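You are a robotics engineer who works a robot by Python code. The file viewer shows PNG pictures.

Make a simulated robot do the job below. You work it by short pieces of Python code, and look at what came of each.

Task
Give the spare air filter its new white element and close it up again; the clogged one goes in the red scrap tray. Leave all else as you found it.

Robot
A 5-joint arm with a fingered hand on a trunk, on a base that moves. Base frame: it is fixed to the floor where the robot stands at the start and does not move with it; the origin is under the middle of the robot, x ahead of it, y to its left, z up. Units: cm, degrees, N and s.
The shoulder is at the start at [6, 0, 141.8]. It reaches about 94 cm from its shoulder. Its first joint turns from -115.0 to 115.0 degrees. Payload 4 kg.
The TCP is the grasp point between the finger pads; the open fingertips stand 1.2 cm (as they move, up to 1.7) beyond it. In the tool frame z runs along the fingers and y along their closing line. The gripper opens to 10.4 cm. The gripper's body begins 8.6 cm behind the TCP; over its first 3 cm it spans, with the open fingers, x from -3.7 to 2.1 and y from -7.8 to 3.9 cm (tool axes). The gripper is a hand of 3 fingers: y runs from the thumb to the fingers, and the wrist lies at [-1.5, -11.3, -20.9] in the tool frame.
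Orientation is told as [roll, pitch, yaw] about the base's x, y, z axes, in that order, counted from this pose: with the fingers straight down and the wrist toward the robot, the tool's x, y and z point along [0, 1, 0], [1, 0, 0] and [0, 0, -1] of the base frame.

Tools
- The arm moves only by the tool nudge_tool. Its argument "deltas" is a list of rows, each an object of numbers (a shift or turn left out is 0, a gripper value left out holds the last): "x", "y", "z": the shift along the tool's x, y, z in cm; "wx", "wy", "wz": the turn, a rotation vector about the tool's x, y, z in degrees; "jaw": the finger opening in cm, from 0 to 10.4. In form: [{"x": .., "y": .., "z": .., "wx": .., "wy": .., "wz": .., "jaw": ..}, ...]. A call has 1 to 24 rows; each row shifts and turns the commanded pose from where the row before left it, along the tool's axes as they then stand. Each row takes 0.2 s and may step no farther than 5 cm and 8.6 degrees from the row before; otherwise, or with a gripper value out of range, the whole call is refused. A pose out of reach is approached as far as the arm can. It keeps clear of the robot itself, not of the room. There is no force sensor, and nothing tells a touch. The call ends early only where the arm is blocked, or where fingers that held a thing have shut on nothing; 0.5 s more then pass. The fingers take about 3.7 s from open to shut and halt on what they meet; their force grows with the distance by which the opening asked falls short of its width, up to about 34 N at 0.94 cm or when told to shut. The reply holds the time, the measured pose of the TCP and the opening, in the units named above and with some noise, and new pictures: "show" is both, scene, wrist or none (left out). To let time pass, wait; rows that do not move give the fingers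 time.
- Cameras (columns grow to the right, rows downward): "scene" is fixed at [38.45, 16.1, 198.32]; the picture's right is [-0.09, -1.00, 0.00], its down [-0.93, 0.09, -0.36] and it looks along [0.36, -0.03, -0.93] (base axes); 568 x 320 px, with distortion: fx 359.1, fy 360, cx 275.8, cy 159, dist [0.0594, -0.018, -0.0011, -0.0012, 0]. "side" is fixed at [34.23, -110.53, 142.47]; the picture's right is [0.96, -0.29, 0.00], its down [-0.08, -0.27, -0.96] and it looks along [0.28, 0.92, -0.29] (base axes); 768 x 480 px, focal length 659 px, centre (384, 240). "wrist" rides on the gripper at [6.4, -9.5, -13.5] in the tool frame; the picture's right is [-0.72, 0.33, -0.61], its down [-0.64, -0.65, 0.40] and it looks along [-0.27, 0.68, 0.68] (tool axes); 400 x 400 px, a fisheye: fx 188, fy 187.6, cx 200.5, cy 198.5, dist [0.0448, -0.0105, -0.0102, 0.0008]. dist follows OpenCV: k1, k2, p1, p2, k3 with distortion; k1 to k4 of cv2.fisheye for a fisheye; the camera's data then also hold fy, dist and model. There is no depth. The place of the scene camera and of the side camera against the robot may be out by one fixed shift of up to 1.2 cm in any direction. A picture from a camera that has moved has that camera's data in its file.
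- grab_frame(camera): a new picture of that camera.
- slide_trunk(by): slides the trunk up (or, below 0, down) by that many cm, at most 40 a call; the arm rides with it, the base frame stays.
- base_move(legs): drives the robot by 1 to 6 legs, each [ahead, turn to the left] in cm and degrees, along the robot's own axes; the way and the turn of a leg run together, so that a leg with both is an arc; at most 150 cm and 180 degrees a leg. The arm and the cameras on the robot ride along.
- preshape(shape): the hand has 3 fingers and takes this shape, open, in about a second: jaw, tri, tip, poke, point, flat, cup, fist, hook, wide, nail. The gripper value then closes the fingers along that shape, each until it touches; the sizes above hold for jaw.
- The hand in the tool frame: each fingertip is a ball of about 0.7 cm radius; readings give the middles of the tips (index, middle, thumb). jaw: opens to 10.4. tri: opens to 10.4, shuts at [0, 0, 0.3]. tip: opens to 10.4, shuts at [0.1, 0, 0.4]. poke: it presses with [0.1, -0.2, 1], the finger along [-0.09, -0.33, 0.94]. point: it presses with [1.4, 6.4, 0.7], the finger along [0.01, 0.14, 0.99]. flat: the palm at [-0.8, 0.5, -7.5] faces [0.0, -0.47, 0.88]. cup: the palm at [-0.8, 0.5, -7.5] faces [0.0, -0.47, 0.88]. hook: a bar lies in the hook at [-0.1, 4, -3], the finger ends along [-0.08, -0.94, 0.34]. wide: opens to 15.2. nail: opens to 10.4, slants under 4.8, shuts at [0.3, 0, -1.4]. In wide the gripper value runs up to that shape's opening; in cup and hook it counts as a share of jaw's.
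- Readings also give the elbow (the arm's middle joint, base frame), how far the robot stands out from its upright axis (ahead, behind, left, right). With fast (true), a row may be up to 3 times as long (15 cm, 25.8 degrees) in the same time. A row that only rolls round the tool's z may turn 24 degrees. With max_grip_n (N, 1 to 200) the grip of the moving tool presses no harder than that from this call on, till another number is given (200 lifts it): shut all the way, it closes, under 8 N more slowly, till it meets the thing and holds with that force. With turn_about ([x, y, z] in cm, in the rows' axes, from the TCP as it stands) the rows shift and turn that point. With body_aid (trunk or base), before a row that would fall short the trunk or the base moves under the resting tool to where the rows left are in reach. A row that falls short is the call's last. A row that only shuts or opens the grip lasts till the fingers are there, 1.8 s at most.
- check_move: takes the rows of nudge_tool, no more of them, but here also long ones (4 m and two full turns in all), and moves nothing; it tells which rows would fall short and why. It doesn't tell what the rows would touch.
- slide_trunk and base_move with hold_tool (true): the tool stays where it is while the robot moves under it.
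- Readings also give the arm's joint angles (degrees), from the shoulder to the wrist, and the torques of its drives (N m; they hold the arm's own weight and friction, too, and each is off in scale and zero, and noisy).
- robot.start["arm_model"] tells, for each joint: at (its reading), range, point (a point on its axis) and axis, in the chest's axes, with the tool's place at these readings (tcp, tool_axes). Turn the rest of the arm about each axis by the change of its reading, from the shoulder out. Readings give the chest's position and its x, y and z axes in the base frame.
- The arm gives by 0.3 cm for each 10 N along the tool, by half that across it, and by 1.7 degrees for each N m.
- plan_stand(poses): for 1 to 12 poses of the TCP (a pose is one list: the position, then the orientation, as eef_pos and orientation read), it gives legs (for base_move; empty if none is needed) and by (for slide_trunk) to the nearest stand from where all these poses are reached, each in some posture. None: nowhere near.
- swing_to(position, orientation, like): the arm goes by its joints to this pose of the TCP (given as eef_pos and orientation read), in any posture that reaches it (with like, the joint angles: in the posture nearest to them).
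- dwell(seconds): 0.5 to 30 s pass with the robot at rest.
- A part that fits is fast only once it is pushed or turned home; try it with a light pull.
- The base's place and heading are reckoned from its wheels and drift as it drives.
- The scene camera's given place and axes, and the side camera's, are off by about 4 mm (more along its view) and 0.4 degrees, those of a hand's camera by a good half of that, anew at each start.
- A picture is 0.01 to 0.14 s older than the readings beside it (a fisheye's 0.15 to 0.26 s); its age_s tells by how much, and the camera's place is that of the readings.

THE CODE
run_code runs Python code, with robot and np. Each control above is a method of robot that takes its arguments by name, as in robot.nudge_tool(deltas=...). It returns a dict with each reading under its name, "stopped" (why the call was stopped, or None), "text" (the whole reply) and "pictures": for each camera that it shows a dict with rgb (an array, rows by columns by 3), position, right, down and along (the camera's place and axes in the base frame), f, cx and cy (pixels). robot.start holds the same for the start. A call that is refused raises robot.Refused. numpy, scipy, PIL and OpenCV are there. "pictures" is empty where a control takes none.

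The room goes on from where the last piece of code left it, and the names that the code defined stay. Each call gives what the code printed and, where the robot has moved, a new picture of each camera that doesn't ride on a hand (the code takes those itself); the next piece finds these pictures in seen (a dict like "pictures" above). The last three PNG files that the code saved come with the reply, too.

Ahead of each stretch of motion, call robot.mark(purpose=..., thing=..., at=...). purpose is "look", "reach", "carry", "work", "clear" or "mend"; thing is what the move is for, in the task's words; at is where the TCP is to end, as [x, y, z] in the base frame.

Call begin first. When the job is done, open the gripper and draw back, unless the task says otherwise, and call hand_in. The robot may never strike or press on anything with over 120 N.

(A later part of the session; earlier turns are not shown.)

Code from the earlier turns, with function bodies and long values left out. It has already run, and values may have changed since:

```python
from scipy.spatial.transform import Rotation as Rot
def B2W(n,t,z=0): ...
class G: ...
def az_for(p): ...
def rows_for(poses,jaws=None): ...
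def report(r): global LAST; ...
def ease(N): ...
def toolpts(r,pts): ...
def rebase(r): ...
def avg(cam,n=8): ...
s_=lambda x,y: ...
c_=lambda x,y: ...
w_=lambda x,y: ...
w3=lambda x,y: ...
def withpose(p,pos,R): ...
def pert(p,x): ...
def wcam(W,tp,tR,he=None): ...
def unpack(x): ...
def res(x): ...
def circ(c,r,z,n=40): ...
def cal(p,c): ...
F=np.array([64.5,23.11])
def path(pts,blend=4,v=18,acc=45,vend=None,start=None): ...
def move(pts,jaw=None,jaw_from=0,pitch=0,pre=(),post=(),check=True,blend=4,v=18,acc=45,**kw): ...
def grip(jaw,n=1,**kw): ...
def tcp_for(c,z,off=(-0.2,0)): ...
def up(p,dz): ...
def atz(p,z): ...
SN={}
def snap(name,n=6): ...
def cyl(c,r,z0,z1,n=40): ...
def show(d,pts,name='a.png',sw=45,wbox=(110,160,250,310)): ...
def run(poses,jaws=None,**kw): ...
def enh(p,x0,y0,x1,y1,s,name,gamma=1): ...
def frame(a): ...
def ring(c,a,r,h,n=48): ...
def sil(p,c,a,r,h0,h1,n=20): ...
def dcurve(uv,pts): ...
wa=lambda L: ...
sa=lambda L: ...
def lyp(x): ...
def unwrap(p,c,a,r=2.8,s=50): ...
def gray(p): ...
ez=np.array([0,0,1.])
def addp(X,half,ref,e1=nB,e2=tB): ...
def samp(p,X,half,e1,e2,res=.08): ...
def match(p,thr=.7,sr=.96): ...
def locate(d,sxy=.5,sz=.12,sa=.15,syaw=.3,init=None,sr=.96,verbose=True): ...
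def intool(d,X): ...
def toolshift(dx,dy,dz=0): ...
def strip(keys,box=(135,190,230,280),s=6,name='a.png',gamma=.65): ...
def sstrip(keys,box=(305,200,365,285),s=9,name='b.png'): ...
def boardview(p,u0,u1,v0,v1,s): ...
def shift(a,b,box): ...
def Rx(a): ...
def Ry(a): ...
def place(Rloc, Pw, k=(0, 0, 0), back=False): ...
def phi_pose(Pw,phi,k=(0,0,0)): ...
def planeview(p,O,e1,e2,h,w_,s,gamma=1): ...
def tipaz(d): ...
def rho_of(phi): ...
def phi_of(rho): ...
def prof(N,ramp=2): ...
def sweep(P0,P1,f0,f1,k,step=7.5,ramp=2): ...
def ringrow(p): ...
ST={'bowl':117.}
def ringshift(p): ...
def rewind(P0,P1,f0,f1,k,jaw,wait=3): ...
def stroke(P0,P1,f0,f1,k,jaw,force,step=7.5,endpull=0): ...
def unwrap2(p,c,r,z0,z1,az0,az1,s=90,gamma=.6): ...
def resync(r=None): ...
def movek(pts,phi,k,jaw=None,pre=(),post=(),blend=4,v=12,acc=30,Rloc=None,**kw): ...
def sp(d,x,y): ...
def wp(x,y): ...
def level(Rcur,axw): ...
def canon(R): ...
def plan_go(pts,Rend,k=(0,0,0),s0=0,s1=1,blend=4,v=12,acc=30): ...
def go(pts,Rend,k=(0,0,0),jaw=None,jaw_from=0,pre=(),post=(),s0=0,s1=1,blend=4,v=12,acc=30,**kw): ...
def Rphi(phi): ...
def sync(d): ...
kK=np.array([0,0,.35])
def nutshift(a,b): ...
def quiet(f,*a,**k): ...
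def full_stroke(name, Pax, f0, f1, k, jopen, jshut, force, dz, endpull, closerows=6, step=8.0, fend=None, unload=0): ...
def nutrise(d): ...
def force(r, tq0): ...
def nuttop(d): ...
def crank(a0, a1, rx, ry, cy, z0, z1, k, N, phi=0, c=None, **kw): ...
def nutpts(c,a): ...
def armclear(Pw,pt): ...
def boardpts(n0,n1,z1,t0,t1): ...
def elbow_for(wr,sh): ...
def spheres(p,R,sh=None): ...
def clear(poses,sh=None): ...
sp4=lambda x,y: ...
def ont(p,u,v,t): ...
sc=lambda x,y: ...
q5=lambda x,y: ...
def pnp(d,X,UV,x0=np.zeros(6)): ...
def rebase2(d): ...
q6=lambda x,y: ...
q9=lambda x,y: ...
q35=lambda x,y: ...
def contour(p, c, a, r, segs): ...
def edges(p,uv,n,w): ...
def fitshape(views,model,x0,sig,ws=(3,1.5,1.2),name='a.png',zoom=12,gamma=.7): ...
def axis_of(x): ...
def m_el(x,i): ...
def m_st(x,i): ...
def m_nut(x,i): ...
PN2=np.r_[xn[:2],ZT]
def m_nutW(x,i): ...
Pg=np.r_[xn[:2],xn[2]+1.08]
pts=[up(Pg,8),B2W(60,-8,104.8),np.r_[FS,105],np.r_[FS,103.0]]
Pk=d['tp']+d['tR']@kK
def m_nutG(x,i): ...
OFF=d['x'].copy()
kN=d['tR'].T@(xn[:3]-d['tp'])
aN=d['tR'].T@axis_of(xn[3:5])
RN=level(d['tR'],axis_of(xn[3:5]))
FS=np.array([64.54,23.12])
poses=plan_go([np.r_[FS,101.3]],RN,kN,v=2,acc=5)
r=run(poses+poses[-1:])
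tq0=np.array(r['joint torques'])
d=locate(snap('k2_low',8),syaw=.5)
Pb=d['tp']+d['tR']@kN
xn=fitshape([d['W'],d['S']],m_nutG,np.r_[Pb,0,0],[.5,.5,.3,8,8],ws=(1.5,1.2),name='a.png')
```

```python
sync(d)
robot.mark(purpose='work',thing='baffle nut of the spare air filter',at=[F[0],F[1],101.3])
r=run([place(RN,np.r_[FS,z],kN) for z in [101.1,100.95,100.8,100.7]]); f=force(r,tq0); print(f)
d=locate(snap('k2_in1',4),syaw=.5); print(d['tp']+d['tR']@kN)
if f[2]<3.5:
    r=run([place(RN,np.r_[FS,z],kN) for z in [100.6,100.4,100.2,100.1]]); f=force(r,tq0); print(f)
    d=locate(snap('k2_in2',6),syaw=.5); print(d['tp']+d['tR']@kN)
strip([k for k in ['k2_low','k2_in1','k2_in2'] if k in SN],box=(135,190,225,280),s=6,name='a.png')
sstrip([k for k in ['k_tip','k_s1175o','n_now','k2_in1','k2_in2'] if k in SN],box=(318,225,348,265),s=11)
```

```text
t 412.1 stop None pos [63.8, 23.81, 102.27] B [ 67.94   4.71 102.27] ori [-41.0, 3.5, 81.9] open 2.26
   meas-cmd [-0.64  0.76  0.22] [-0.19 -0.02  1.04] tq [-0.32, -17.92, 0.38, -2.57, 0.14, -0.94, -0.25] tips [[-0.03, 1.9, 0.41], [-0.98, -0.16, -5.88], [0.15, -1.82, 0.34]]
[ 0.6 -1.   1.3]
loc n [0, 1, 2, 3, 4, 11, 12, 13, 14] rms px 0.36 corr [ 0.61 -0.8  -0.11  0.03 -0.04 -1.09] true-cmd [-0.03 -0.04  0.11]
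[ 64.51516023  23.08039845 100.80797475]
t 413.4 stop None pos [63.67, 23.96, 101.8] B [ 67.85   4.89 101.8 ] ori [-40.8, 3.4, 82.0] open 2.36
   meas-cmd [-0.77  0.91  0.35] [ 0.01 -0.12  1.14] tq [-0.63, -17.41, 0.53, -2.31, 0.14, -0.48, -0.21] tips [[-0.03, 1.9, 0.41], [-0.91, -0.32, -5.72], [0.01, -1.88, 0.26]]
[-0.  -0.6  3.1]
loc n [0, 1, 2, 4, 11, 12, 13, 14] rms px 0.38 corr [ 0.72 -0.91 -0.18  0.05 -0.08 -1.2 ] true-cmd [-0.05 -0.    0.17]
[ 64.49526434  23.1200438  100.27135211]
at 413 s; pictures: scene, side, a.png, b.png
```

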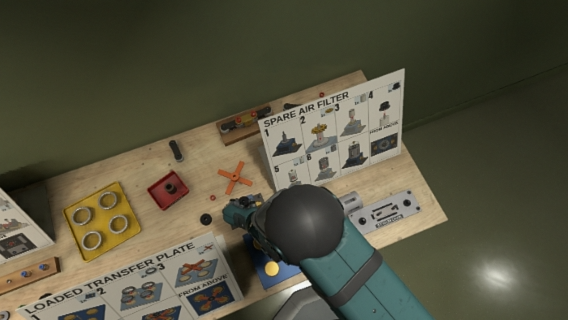

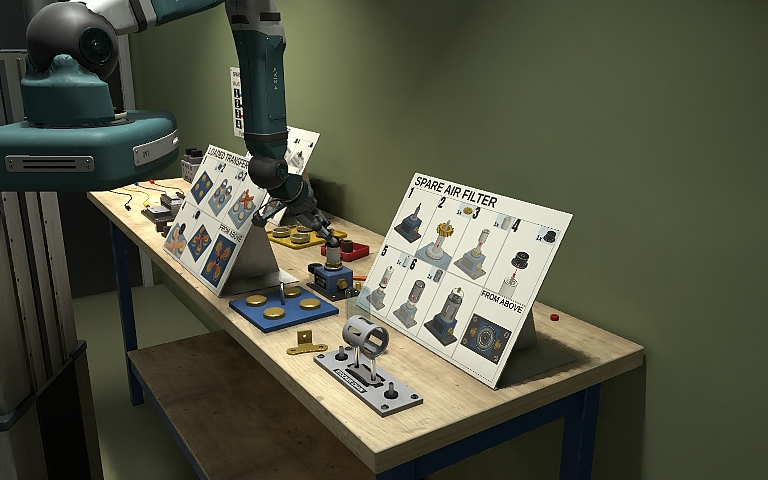

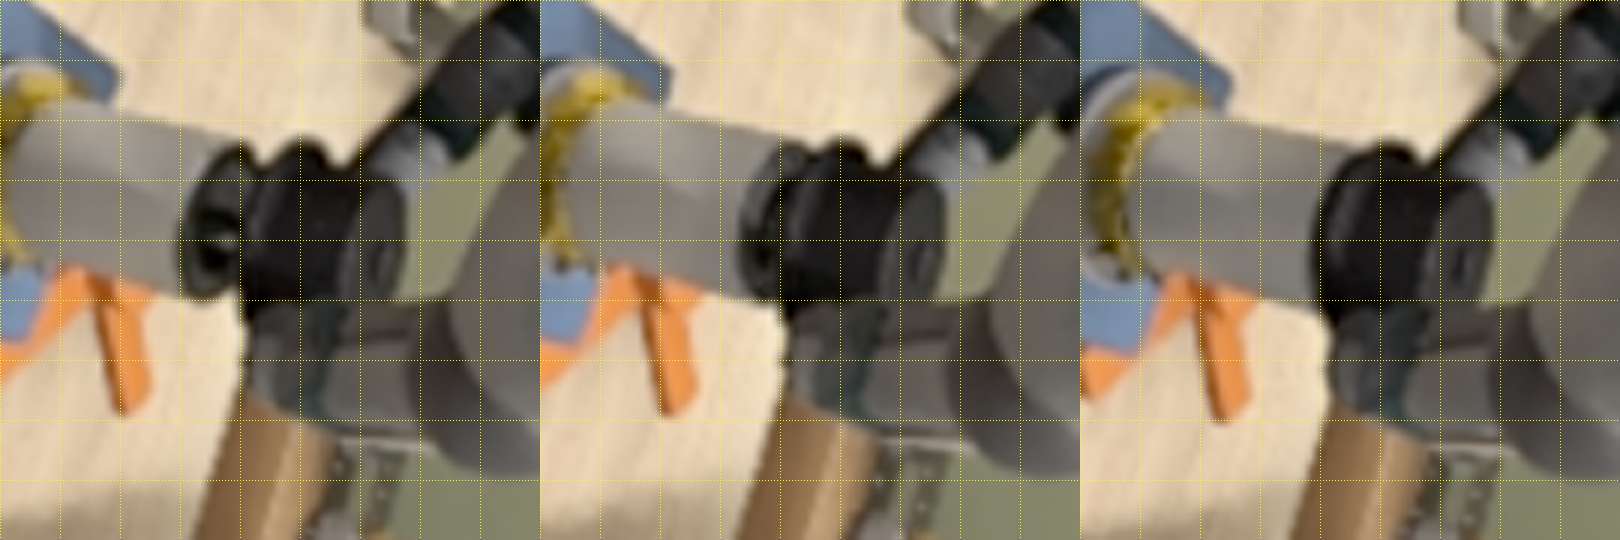

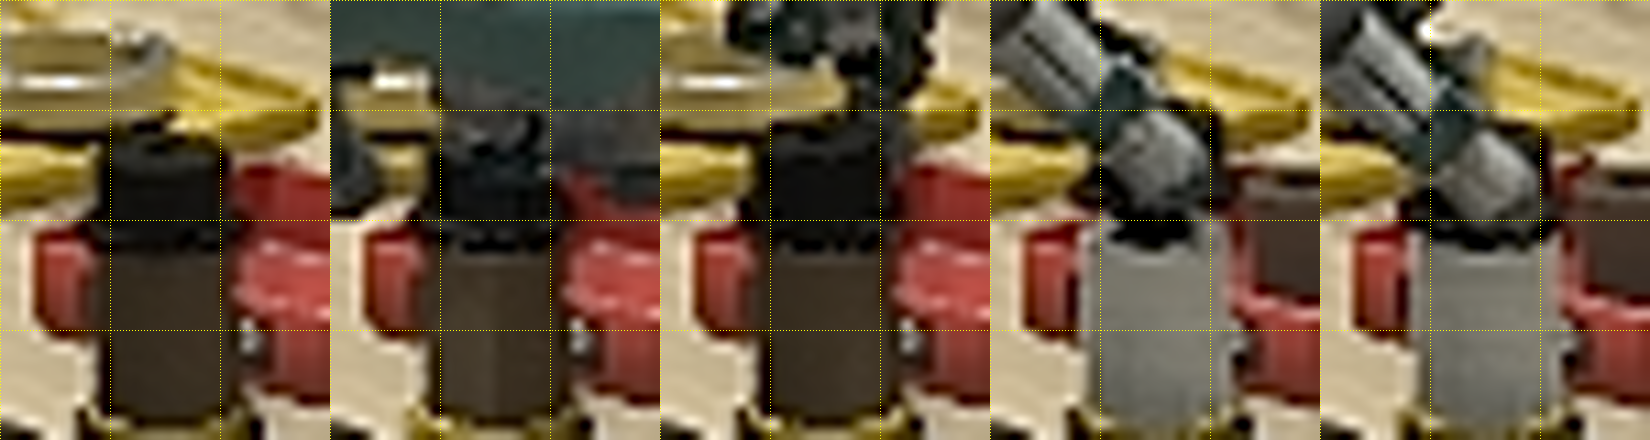

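```python
Pk=G.p+G.R@kK; print(Pk)
F2=np.array([64.52,23.11])
poses=sweep(Pk,np.r_[F2,Pk[2]-.05],40.8,-45,kK,step=7.5); N=len(poses)
dR=Rot.from_matrix(phi_pose(Pk,40.8,kK)[1].T@G.R).as_rotvec()
poses=[place(R@Rot.from_rotvec(dR*max(0,1-(i+1)/(N*.7))).as_matrix(),p+R@kK,kK) for i,(p,R) in enumerate(poses)]
r=run(poses+poses[-1:],[1.6]*(N+1),max_grip_n=8); ST['nut2']=92
d=locate(snap('k2_s92'),syaw=.5); print(tipaz(d))
def m_nutO(x,i):
    c=x[:3]; return (c,ez,1.35,[[('C',1.6,1.35,140,220,10),('C',1.6,1.35,-50,40,10),('L',.9,1.4,3),('C',0.1,1.72,-100,-75,4)]][i])
def m_elO(x,i): return (x[:3],ez,1.43,[('L',.5,2.8,8),('R',.5,2.8,8),('C',0,1.43,-60,60,12)])
def nuth(d,name=None):
    xn=fitshape([d['W']],m_nutO,np.r_[F2,100.1],[.03,.03,.4],ws=(2.5,1.2),name=name); xe=fitshape([d['W']],m_elO,np.r_[F2,96.3],[.03,.03,.4],ws=(2,1.2),name=None)
    return xn[2].round(2),xe[2].round(2),(xn[2]-xe[2]).round(2)
ZG=101.3
for i in range(2):
    ST['nut2']+=94; nm='k2_s%d'%ST['nut2']; ZG-=.026
    r,d=full_stroke(nm,np.r_[F2,ZG],45,-45,kK,4.0,1.6,8,-.12,0); print('   nut',nuth(SN[nm+'o'],'b.png'))
print('before',[(k,nuth(SN[k])) for k in ['k_s141','k_s611','k_s1081','k_s1175']])
strip(['k2_s92','k2_s186o','k2_s280o'],box=(135,190,225,280),s=6,name='a.png')
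```

```text
[ 64.65963053  23.00023857 101.18929885]
t 417.6 stop None pos [63.67, 23.56, 101.57] B [ 67.74   4.51 101.57] ori [44.7, -0.2, -10.7] open 2.46
   meas-cmd [-0.8   0.69  0.18] [-0.3  -0.2   1.19] tq [-0.7, -17.57, 0.39, -3.06, 0.15, -0.74, -0.25] tips [[0.1, 1.89, 0.33], [-0.94, -0.17, -5.89], [0.15, -1.75, 0.36]]
loc n [0, 1, 3, 4, 8, 11, 12, 13, 14, 15, 16] rms px 0.32 corr [ 0.55 -0.86 -0.06  0.01 -0.01 -0.57] true-cmd [-0.25 -0.17  0.12]
(array([ -16.4, -105.4,  171.6]), array([1.7 , 5.28, 1.95]), array([101.35, 105.03, 101.35]))
k2_s186 t 429.0 err [-0.09 -0.03  0.01] tips0 [0.06, 1.8, 0.26] [-0.07, -2.03, 0.33] tips1 [[0.06, 1.8, 0.26], [-0.85, -0.25, -5.89], [-0.07, -2.03, 0.33]] tq [-0.44, -18.1, 0.49, -1.67, 0.1, -0.69, -0.32] z [101.43 105.13 101.29] ori err [0.1 0.  1. ] None
   nut (np.float64(100.34), np.float64(96.29), np.float64(4.05))
k2_s280 t 439.8 err [-0.07  0.21  0.08] tips0 [0.05, 1.93, 0.45] [-0.01, -1.92, 0.34] tips1 [[0.08, 1.83, 0.35], [-0.83, -0.21, -5.91], [-0.01, -1.92, 0.34]] tq [-1.47, -17.47, 0.58, -3.45, 0.15, -0.74, -0.22] z [101.24 105.07 101.19] ori err [-0.2  0.   1. ] None
   nut (np.float64(100.31), np.float64(96.35), np.float64(3.96))
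before [('k_s141', (np.float64(100.06), np.float64(96.41), np.float64(3.65))), ('k_s611', (np.float64(100.2), np.float64(96.46), np.float64(3.74))), ('k_s1081', (np.float64(100.32), np.float64(96.49), np.float64(3.83))), ('k_s1175', (np.float64(100.32), np.float64(96.44), np.float64(3.88)))]
at 440 s; pictures: scene, side, b.png, a.png
```

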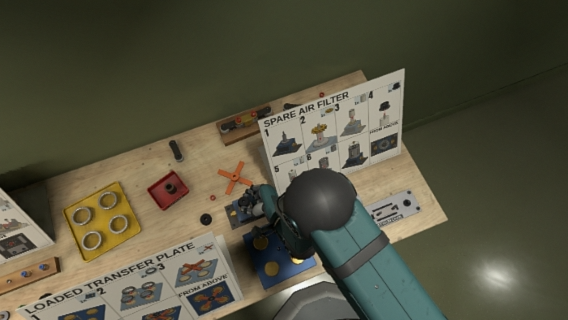

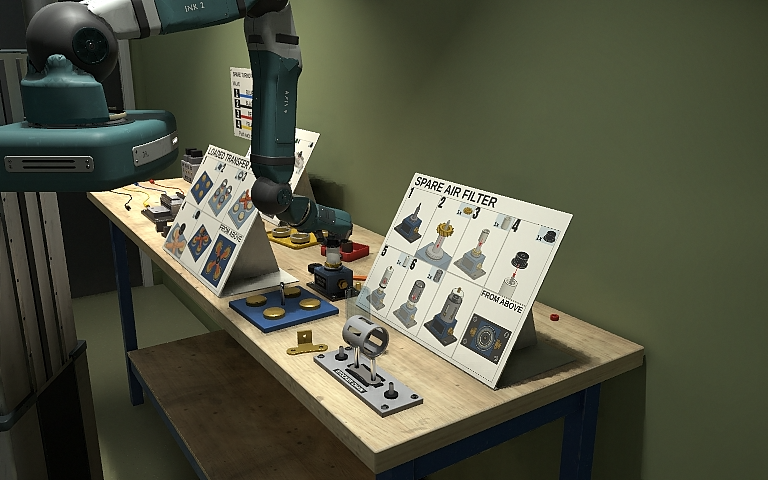

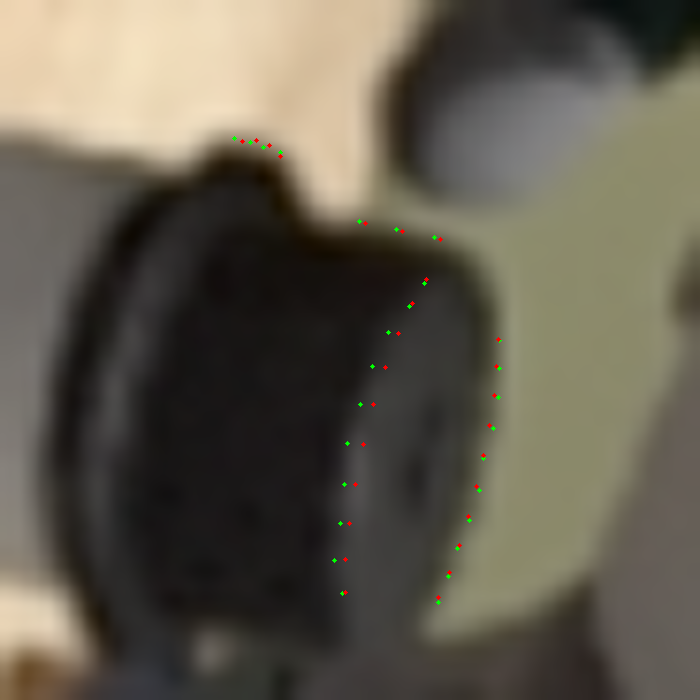

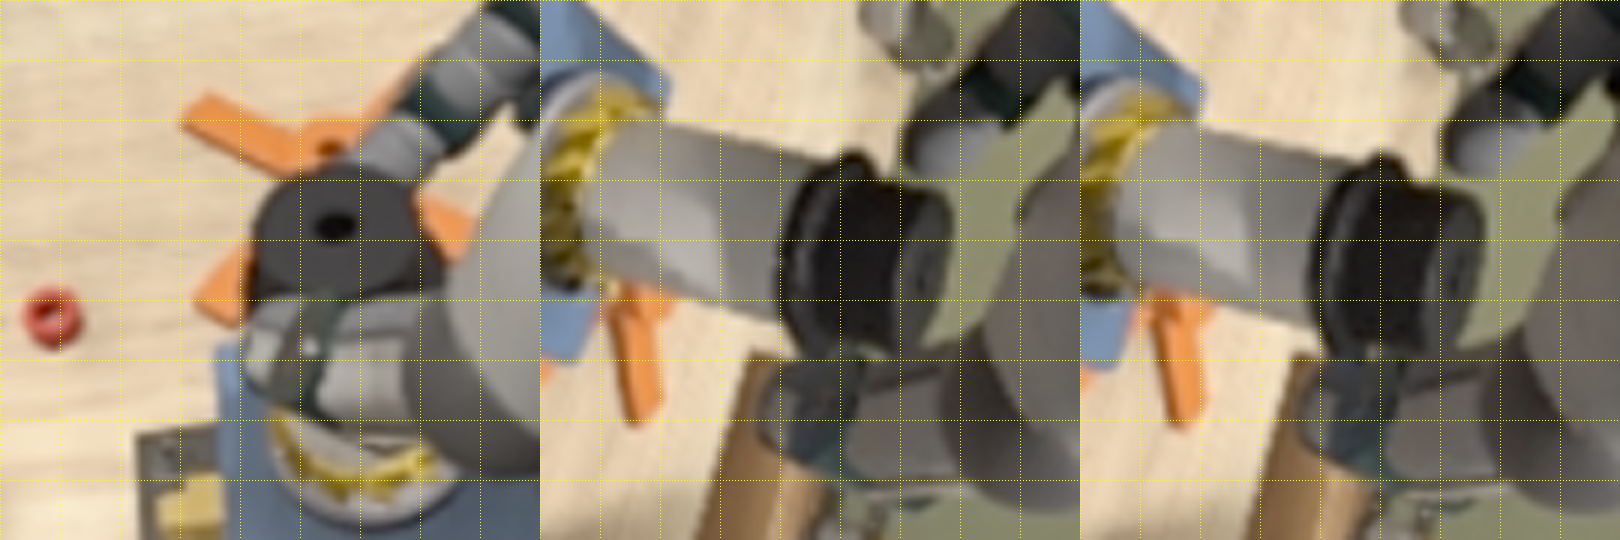

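```python
def nuth(d,name=None):
    xn=fitshape([d['W']],lambda x,i:(x[:3],ez,1.35,[('C',1.6,1.38,145,215,12)]),np.r_[F2,100.1],[.001,.001,.4],ws=(3,1.2),name=name)
    xe=fitshape([d['W']],lambda x,i:(x[:3],ez,1.43,[('C',0,1.43,-40,40,12)]),np.r_[F2,99.85],[.001,.001,.4],ws=(2.5,1.2),name=None)
    xb=fitshape([d['W']],lambda x,i:(x[:3],ez,1.43,[('C',0,1.43,-40,40,12)]),np.r_[F2,96.35],[.001,.001,.4],ws=(2,1.2),name=None)
    return [float(v.round(2)) for v in (xn[2],xe[2],xn[2]-xe[2],xn[2]-xb[2])]
print([(k,nuth(SN[k])) for k in ['k2_in2','k2_s186o','k2_s280o','k_t0','k_s141','k_s611','k_s1175']])
for i in range(3):
    ST['nut2']+=94; nm='k2_s%d'%ST['nut2']; ZG-=.026
    r,d=full_stroke(nm,np.r_[F2,ZG],45,-45,kK,4.0,1.6,8,-.15,0)
print([(k,nuth(SN[k])) for k in SN if k.startswith('k2_s') and k.endswith('o')])
strip(['k2_s186o','k2_s374o',nm+'o'],box=(135,190,225,280),s=6,name='a.png')
```

```text
[('k2_in2', [100.36, 100.05, 0.31, 4.11]), ('k2_s186o', [100.35, 100.01, 0.35, 4.08]), ('k2_s280o', [100.33, 99.97, 0.36, 4.09]), ('k_t0', [100.07, 99.93, 0.14, 3.61]), ('k_s141', [100.08, 99.9, 0.18, 3.65]), ('k_s611', [100.2, 99.97, 0.23, 3.73]), ('k_s1175', [100.36, 99.97, 0.38, 3.92])]
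k2_s374 t 450.7 err [ 0.12 -0.11 -0.05] tips0 [0.01, 1.85, 0.4] [-0.12, -1.83, 0.31] tips1 [[0.01, 1.85, 0.4], [-0.81, -0.21, -5.86], [-0.01, -1.95, 0.25]] tq [-2.02, -15.95, 0.4, -1.31, 0.16, -0.06, -0.32] z [101.17 105.01 101.26] ori err [ 0.1 -0.1  1.2] None
k2_s468 t 461.6 err [-0.09  0.05 -0.01] tips0 [0.15, 1.78, 0.29] [0.01, -2.06, 0.31] tips1 [[0.05, 1.74, 0.32], [-0.86, -0.2, -5.86], [0.01, -2.06, 0.31]] tq [-0.76, -16.19, 0.46, -2.78, 0.13, -0.4, -0.33] z [101.29 105.02 101.28] ori err [-0.   0.1  0.8] None
k2_s562 t 472.5 err [-0.07 -0.11 -0.11] tips0 [0.03, 1.86, 0.44] [0.01, -2.02, 0.35] tips1 [[0.02, 1.73, 0.46], [-0.79, -0.23, -5.83], [0.01, -2.02, 0.35]] tq [-2.02, -17.99, 0.36, -3.87, 0.15, -0.98, -0.23] z [101.11 105.   101.18] ori err [-0.  -0.1  1. ] None
[('k2_s186o', [100.35, 100.01, 0.35, 4.08]), ('k2_s280o', [100.33, 99.97, 0.36, 4.09]), ('k2_s374o', [100.32, 100.1, 0.22, 4.02]), ('k2_s468o', [100.28, 100.04, 0.24, 4.02]), ('k2_s562o', [100.25, 100.02, 0.24, 4.01])]
at 472 s; pictures: scene, side, a.png
```

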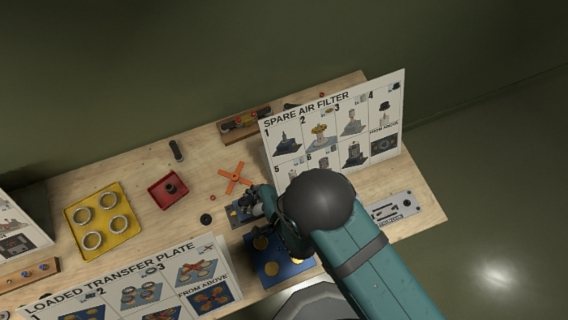

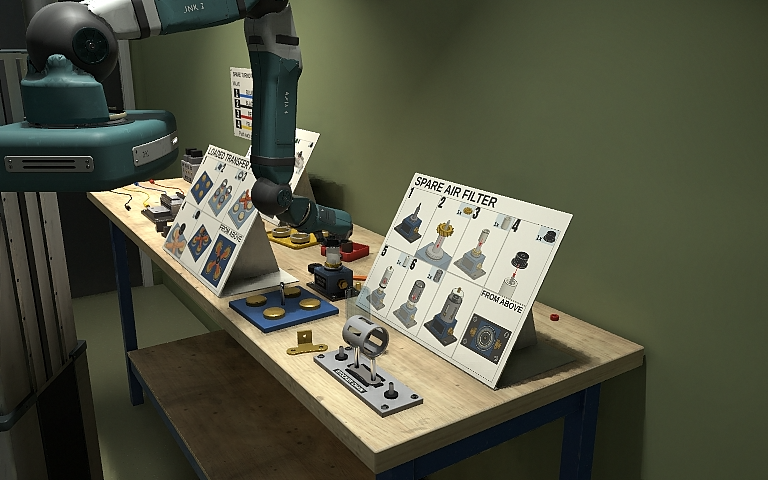

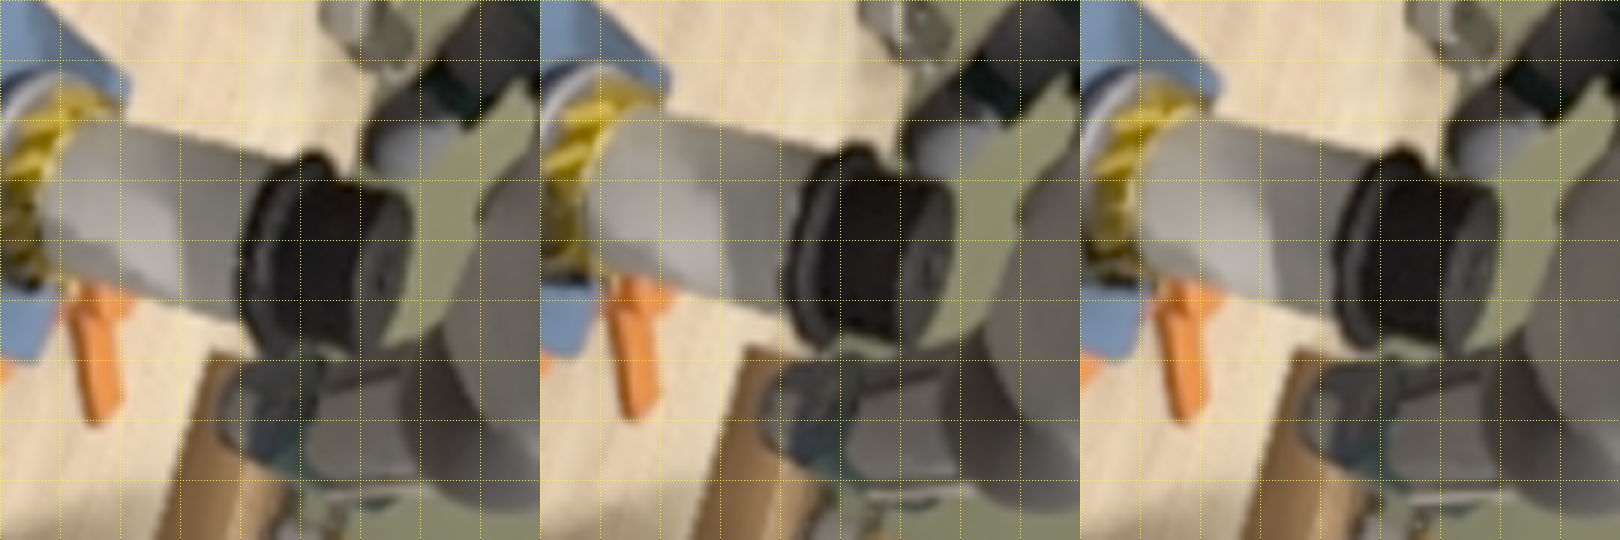

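```python
for i in range(6):
    ST['nut2']+=94; nm='k2_s%d'%ST['nut2']; ZG-=.026
    r,d=full_stroke(nm,np.r_[F2,ZG],45,-45,kK,4.0,1.6,10,-.05,0)
    tp_=np.array(r['fingertips'])
    if abs(tp_[0,0]-tp_[2,0]-.05)>.35: print('resists'); break
print([(k,nuth(SN[k])) for k in SN if k.startswith('k2_s') and k.endswith('o')])
strip(['k2_s186o','k2_s562o',nm+'o'],box=(135,190,225,280),s=6,name='a.png')
print([(k,SN[k]['r']['fingertips'],SN[k]['r']['joint torques']) for k in ['k_grip','k_pull','k_t0','k_s141']])
```

```text
k2_s656 t 483.4 err [ 0.08 -0.   -0.07] tips0 [-0.05, 1.79, 0.29] [-0.01, -2.07, 0.19] tips1 [[-0.03, 1.78, 0.36], [-0.81, -0.32, -5.76], [0.03, -2.03, 0.3]] tq [-0.48, -17.58, 0.44, -2.0, 0.12, -0.95, -0.28] z [101.19 104.96 101.25] ori err [-0.  -0.3  1.2] None
k2_s750 t 494.1 err [-0.06  0.04  0.13] tips0 [0.01, 1.7, 0.41] [-0.04, -2.02, 0.31] tips1 [[0.06, 1.83, 0.45], [-0.84, -0.23, -5.67], [-0.04, -2.02, 0.31]] tq [-0.33, -19.23, 0.46, -2.99, 0.13, -1.25, -0.26] z [101.25 104.94 101.28] ori err [-0.1  0.   1. ] None
k2_s844 t 504.5 err [-0.06 -0.12  0.04] tips0 [0.0, 1.74, 0.32] [-0.04, -1.92, 0.29] tips1 [[-0.01, 1.62, 0.38], [-0.82, -0.21, -5.9], [-0.04, -1.89, 0.15]] tq [-0.58, -19.3, 0.37, -3.51, 0.12, -1.32, -0.11] z [101.08 104.98 101.23] ori err [-0.1  0.2  1. ] None
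k2_s938 t 515.1 err [-0.02  0.13  0.2 ] tips0 [0.03, 1.75, 0.37] [-0.07, -2.01, 0.32] tips1 [[-0.01, 1.79, 0.22], [-0.77, -0.18, -5.76], [-0.11, -1.83, 0.27]] tq [-1.31, -19.67, 0.56, -3.57, 0.12, -1.52, -0.14] z [101.17 104.88 101.06] ori err [-0.   0.   0.9] None
k2_s1032 t 526.0 err [ 0.06 -0.1  -0.02] tips0 [-0.01, 1.79, 0.44] [0.01, -1.9, 0.4] tips1 [[-0.01, 1.79, 0.44], [-0.9, -0.29, -5.93], [0.01, -1.9, 0.4]] tq [-1.21, -19.11, 0.5, -3.24, 0.18, -1.5, -0.1] z [101.   104.93 101.04] ori err [-0.2  0.1  1.1] None
k2_s1126 t 537.2 err [-0.02 -0.09  0.03] tips0 [0.14, 1.82, 0.29] [0.04, -1.92, 0.24] tips1 [[0.02, 1.87, 0.39], [-0.89, -0.29, -5.82], [0.04, -1.92, 0.24]] tq [0.14, -18.93, 0.28, -2.58, 0.16, -1.09, -0.26] z [101.19 104.93 101.3 ] ori err [-0.   0.   0.9] None
[('k2_s186o', [100.35, 100.01, 0.35, 4.08]), ('k2_s280o', [100.33, 99.97, 0.36, 4.09]), ('k2_s374o', [100.32, 100.1, 0.22, 4.02]), ('k2_s468o', [100.28, 100.04, 0.24, 4.02]), ('k2_s562o', [100.25, 100.02, 0.24, 4.01]), ('k2_s656o', [100.25, 100.02, 0.23, 3.96]), ('k2_s750o', [100.22, 99.99, 0.23, 3.99]), ('k2_s844o', [100.2, 100.03, 0.17, 3.93]), ('k2_s938o', [100.16, 99.98, 0.18, 3.9]), ('k2_s1032o', [100.12, 99.97, 0.16, 3.9]), ('k2_s1126o', [100.14, 99.98, 0.15, 3.9])]
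[('k_grip', [[0.12, 1.61, 0.3], [-0.94, -0.24, -5.83], [-0.03, -2.12, 0.31]], [-0.58, -17.59, 0.31, -3.92, 0.11, -0.94, -0.26]), ('k_pull', [[0.06, 1.69, 0.3], [-0.94, -0.24, -5.83], [0.04, -1.97, 0.3]], [-0.81, -21.63, 0.06, -5.64, 0.14, -1.78, -0.12]), ('k_t0', [[-0.06, 1.62, 0.36], [-0.92, -0.15, -5.91], [0.0, -1.93, 0.25]], [-1.04, -17.72, 0.34, -3.66, 0.15, -1.25, -0.27]), ('k_s141', [[0.08, 1.69, 0.33], [-0.9, -0.23, -5.79], [0.01, -1.86, 0.21]], [0.2, -20.58, 0.36, -4.33, 0.1, -2.05, -0.42])]
at 537 s; pictures: scene, side, a.png
```

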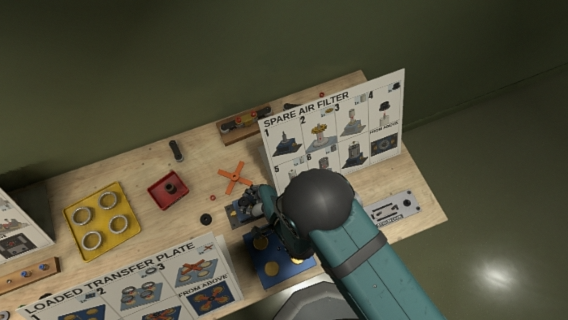

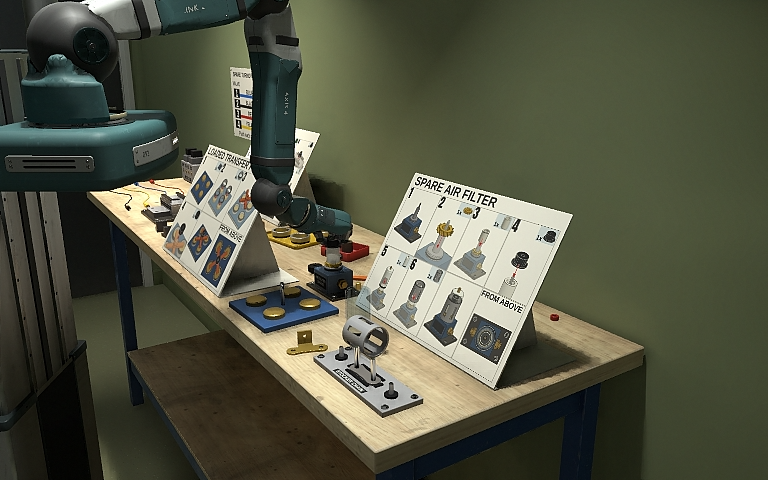

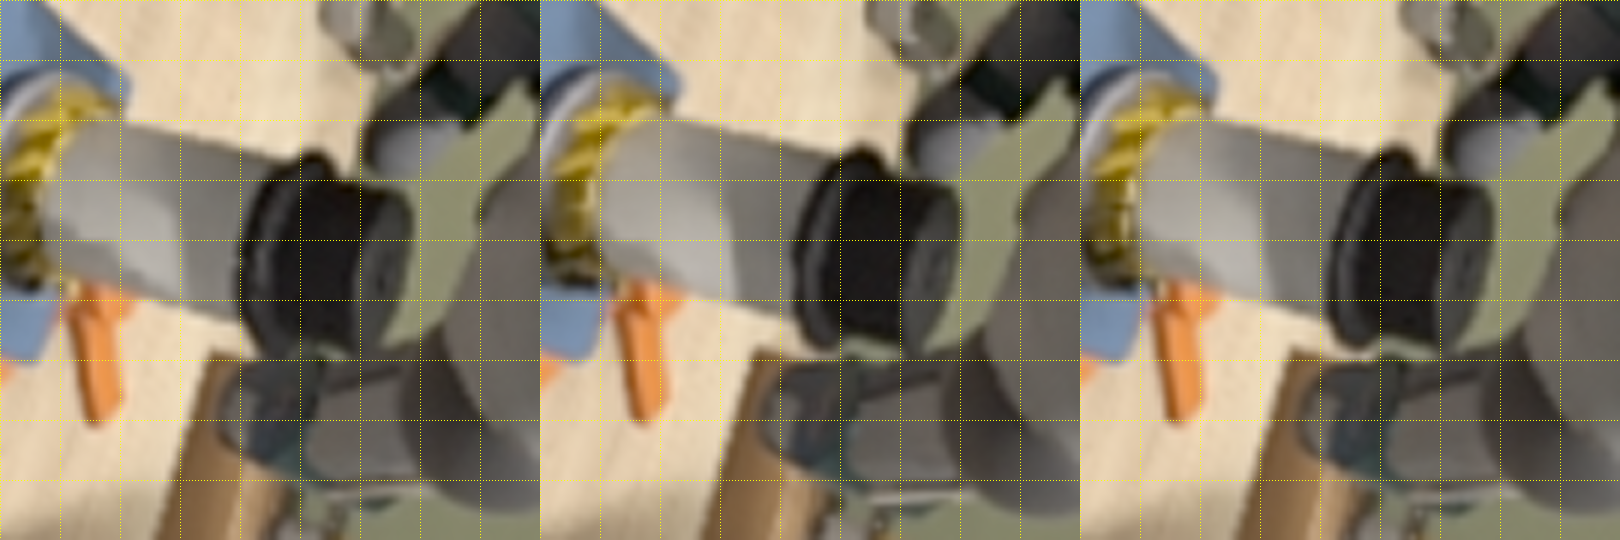

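```python
for i in range(3):
    ST['nut2']+=94; nm='k2_s%d'%ST['nut2']; ZG=max(ZG-.026,100.98)
    r,d=full_stroke(nm,np.r_[F2,ZG],45,-45,kK,4.0,1.6,18,-.1,0)
    tp_=np.array(r['fingertips'])
    if abs(tp_[0,0]-tp_[2,0]-.03)>.3: print('resists'); break
print([(k,nuth(SN[k])) for k in SN if k.startswith('k2_s') and k.endswith('o')][-5:])
strip(['k2_s1032','k2_s1126',nm],box=(135,190,225,280),s=6,name='a.png')
```

```text
k2_s1220 t 547.8 err [-0.1   0.06  0.14] tips0 [0.04, 1.82, 0.46] [0.07, -1.85, 0.3] tips1 [[0.03, 1.66, 0.23], [-0.82, -0.21, -5.9], [-0.05, -1.75, 0.37]] tq [-2.42, -17.35, 0.48, -2.8, 0.12, -0.66, -0.22] z [101.11 104.86 100.95] ori err [ 0.1 -0.1  1.1] None
k2_s1314 t 558.7 err [ 0.07 -0.13 -0.1 ] tips0 [-0.04, 1.8, 0.32] [-0.04, -1.95, 0.3] tips1 [[-0.06, 1.73, 0.35], [-0.89, -0.29, -5.74], [-0.05, -1.78, 0.29]] tq [-0.97, -16.93, 0.41, -2.28, 0.1, -0.57, -0.22] z [100.94 104.68 100.99] ori err [-0.  -0.2  1.2] None
k2_s1408 t 569.3 err [-0.05  0.08 -0.07] tips0 [0.11, 1.84, 0.43] [-0.06, -1.88, 0.31] tips1 [[0.01, 1.52, 0.19], [-0.78, -0.15, -5.94], [0.47, -1.8, 0.29]] tq [5.01, -13.68, 0.68, 2.29, 0.14, 0.59, -0.44] z [101.16 104.91 101.39] ori err [ 0.1 -0.5  1.3] None
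resists
[('k2_s1032o', [100.12, 99.97, 0.16, 3.9]), ('k2_s1126o', [100.14, 99.98, 0.15, 3.9]), ('k2_s1220o', [100.08, 99.89, 0.19, 3.85]), ('k2_s1314o', [100.08, 99.93, 0.15, 3.8]), ('k2_s1408o', [100.06, 99.88, 0.18, 3.83])]
at 569 s; pictures: scene, side, a.png
```

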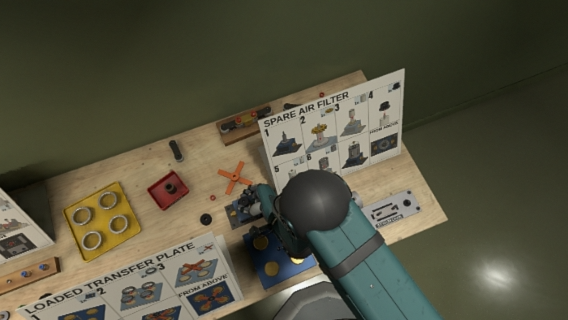

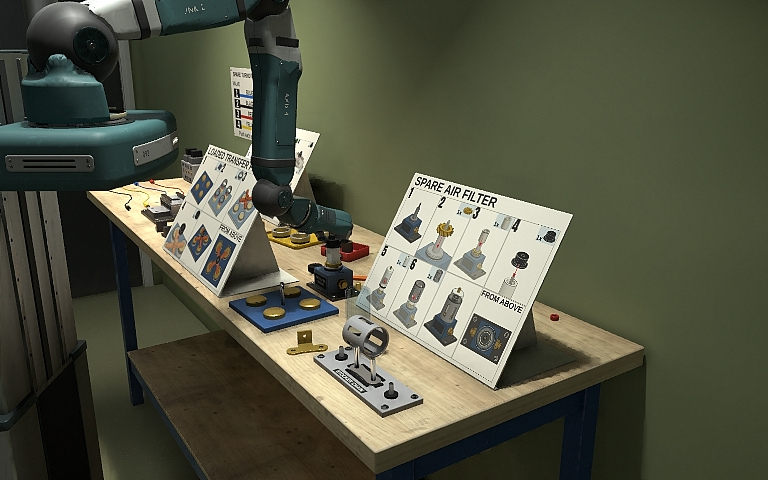

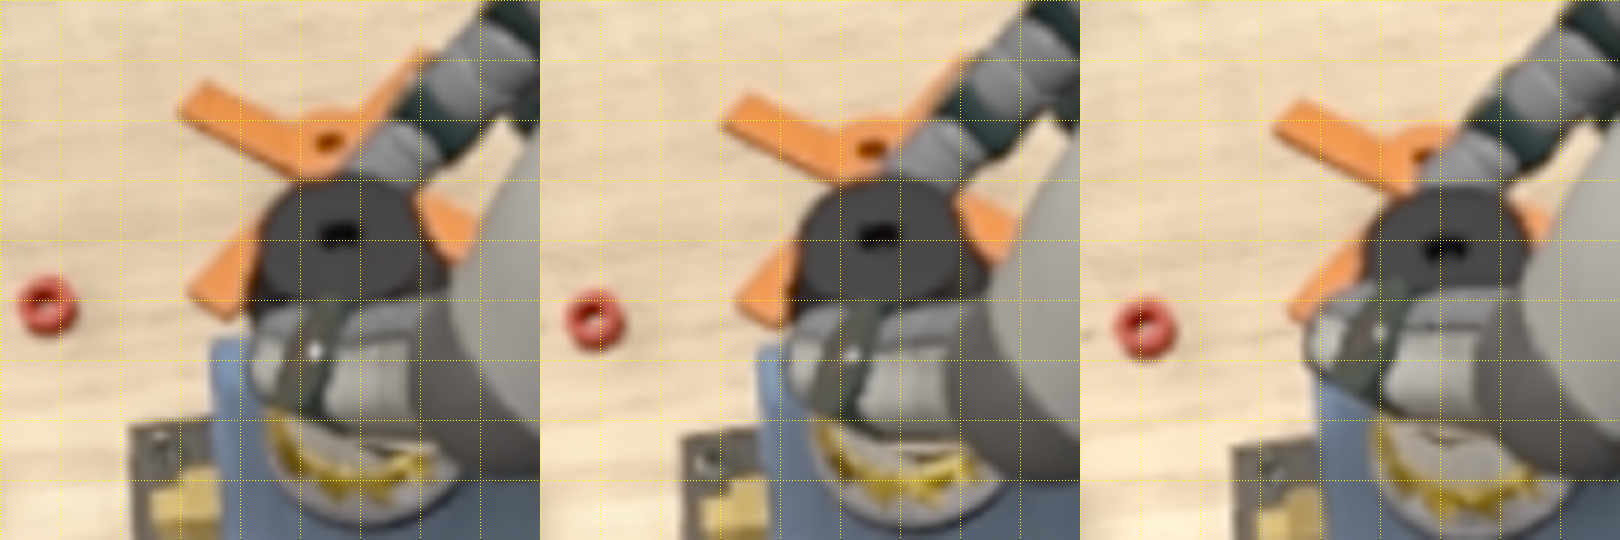

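```python
sync(d)
r,d=full_stroke('k2_snug',np.r_[F2,101.05],14,-45,kK,4.0,1.6,22,0,0,fend=-8,step=5)
tq0=np.array(SN['k2_snugo']['r']['joint torques']); print(tq0,force(r,tq0))
strip(['k2_snugo','k2_snug'],box=(135,190,225,280),s=8,name='a.png',gamma=.5)
```

```text
k2_snug t 576.4 err [-0.05 -0.42 -0.03] tips0 [0.2, 1.67, 0.33] [0.0, -1.78, 0.36] tips1 [[0.35, 1.62, 0.31], [-0.86, -0.3, -5.93], [-0.46, -1.79, 0.28]] tq [-2.44, -18.82, 0.49, -3.71, 0.12, -0.55, 0.09] z [101.1  107.12 101.03] ori err [0.  0.3 1. ] None
[ -0.26 -18.55   0.65  -3.75   0.19  -0.67  -0.23] [-4.1  1.  -1.1]
at 576 s; pictures: scene, side, a.png
```

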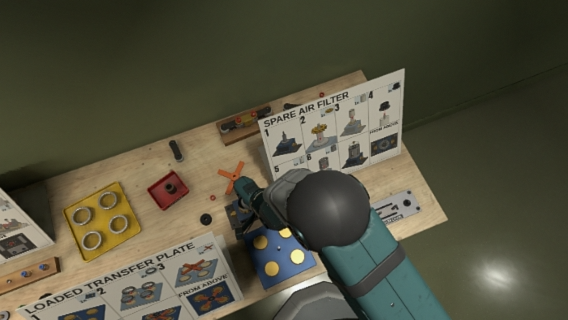

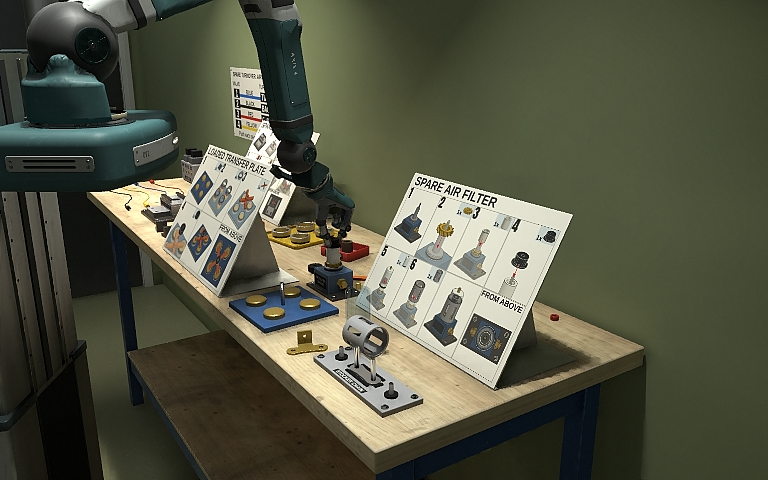

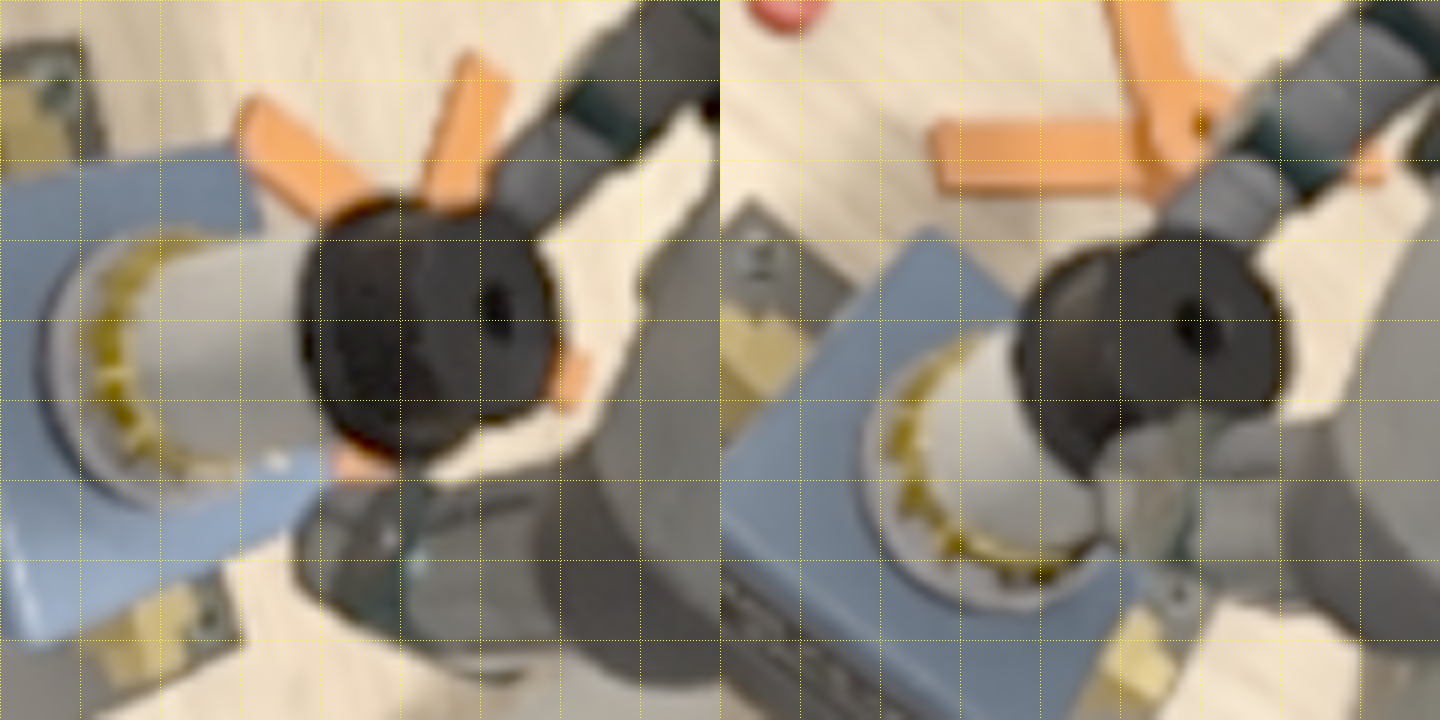

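```python
r=run([(up(G.p,z),G.R) for z in (.08,.2,.3,.3)]); print('pull',force(r,tq0))
d=locate(snap('k2_pull',4),syaw=.5,verbose=False)
for k in ['b_hover','b_rel']: print(k,SN[k]['r']['eef_pos'],SN[k]['r']['orientation'],SN[k]['r']['fingertips'])
print([k for k in SN if k.startswith('b_')])
Pk=G.p+G.R@kK
robot.mark(purpose='clear',thing='baffle nut of the spare air filter',at=up(Pk,4).tolist())
r=go([up(Pk,3.5),B2W(66,0,106)],phi_pose(Pk,12,kK)[1],kK,jaw=6,pre=[6,6,6],blend=2,v=10,acc=25,s0=.2)
r=robot.preshape(shape='jaw'); report(r)
d=locate(snap('k2_done',8),syaw=.5)
sstrip(['k_tip','k2_done'],box=(315,225,350,275),s=16)
show(d,np.vstack([circ(F2,1.35,101.65),circ(F2,1.72,100.05)]),'a.png')
```

```text
t 577.7 stop None pos [64.18, 24.66, 101.55] B [ 68.54   5.42 101.55] ori [8.0, 0.2, 23.5] open 1.44
   meas-cmd [-0.36  1.59 -0.15] [0.   0.2  0.88] tq [9.46, -14.8, 0.81, 3.9, 0.09, 1.97, -1.07] tips [[0.15, 1.07, 0.23], [-0.86, -0.3, -5.93], [1.33, 0.13, -0.21]]
pull [19.1 15.8 -5. ]
b_hover [63.93, 0.75, 96.83] [-31.6, -0.8, 46.6] [[0.56, 2.82, 0.4], [-1.1, 2.77, 0.24], [0.14, -3.09, 0.28]]
b_rel [63.96, 0.69, 95.92] [-31.4, -0.8, 46.6] [[0.58, 3.79, 0.41], [-1.16, 3.99, 0.35], [0.05, -4.08, 0.33]]
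['b_open', 'b_grip', 'b_lift1', 'b_lift2', 'b_grip2', 'b_lift3', 'b_lift4', 'b_tw1', 'b_lift5', 'b_tw2', 'b_tw3', 'b_tw4', 'b_tw5', 'b_w1', 'b_w2', 'b_w3', 'b_x0', 'b_x1', 'b_x2', 'b_y0', 'b_y1', 'b_s381', 'b_s469', 'b_s557', 'b_s645', 'b_s733', 'b_s821', 'b_s909', 'b_s997', 'b_up1', 'b_up2', 'b_up3', 'b_up4', 'b_up5', 'b_up6', 'b_up7', 'b_hover', 'b_set', 'b_rel']
t 580.6 stop None pos [62.68, 19.62, 106.35] B [ 65.67   1.01 106.35] ori [-11.8, 0.3, 48.4] open 5.97
   meas-cmd [-0.55  0.83  0.01] [0.2  0.3  0.86] tq [0.0, -17.75, 0.26, -3.49, 0.15, -0.74, -0.28] tips [[0.01, 3.8, 0.38], [-0.9, -0.42, -4.78], [0.0, -3.84, 0.3]]
t 581.5 stop None pos [62.69, 19.64, 106.33] B [ 65.69   1.03 106.33] ori [-11.7, 0.3, 48.2] open 9.68
   meas-cmd [-0.54  0.85 -0.01] [0.3  0.3  0.66] tq [-0.51, -17.49, 0.66, -3.52, 0.12, -0.78, -0.26] tips [[0.63, 5.59, 0.42], [-1.07, 5.43, 0.51], [-0.04, -5.83, 0.21]]
loc n [0, 1, 2, 3, 4, 8, 11, 12, 13, 14, 15, 16] rms px 0.19 corr [ 0.55 -1.03  0.04  0.06 -0.05 -1.01] true-cmd [ 0.01 -0.19  0.03]
at 582 s; pictures: scene, side, b.png, a.png
```

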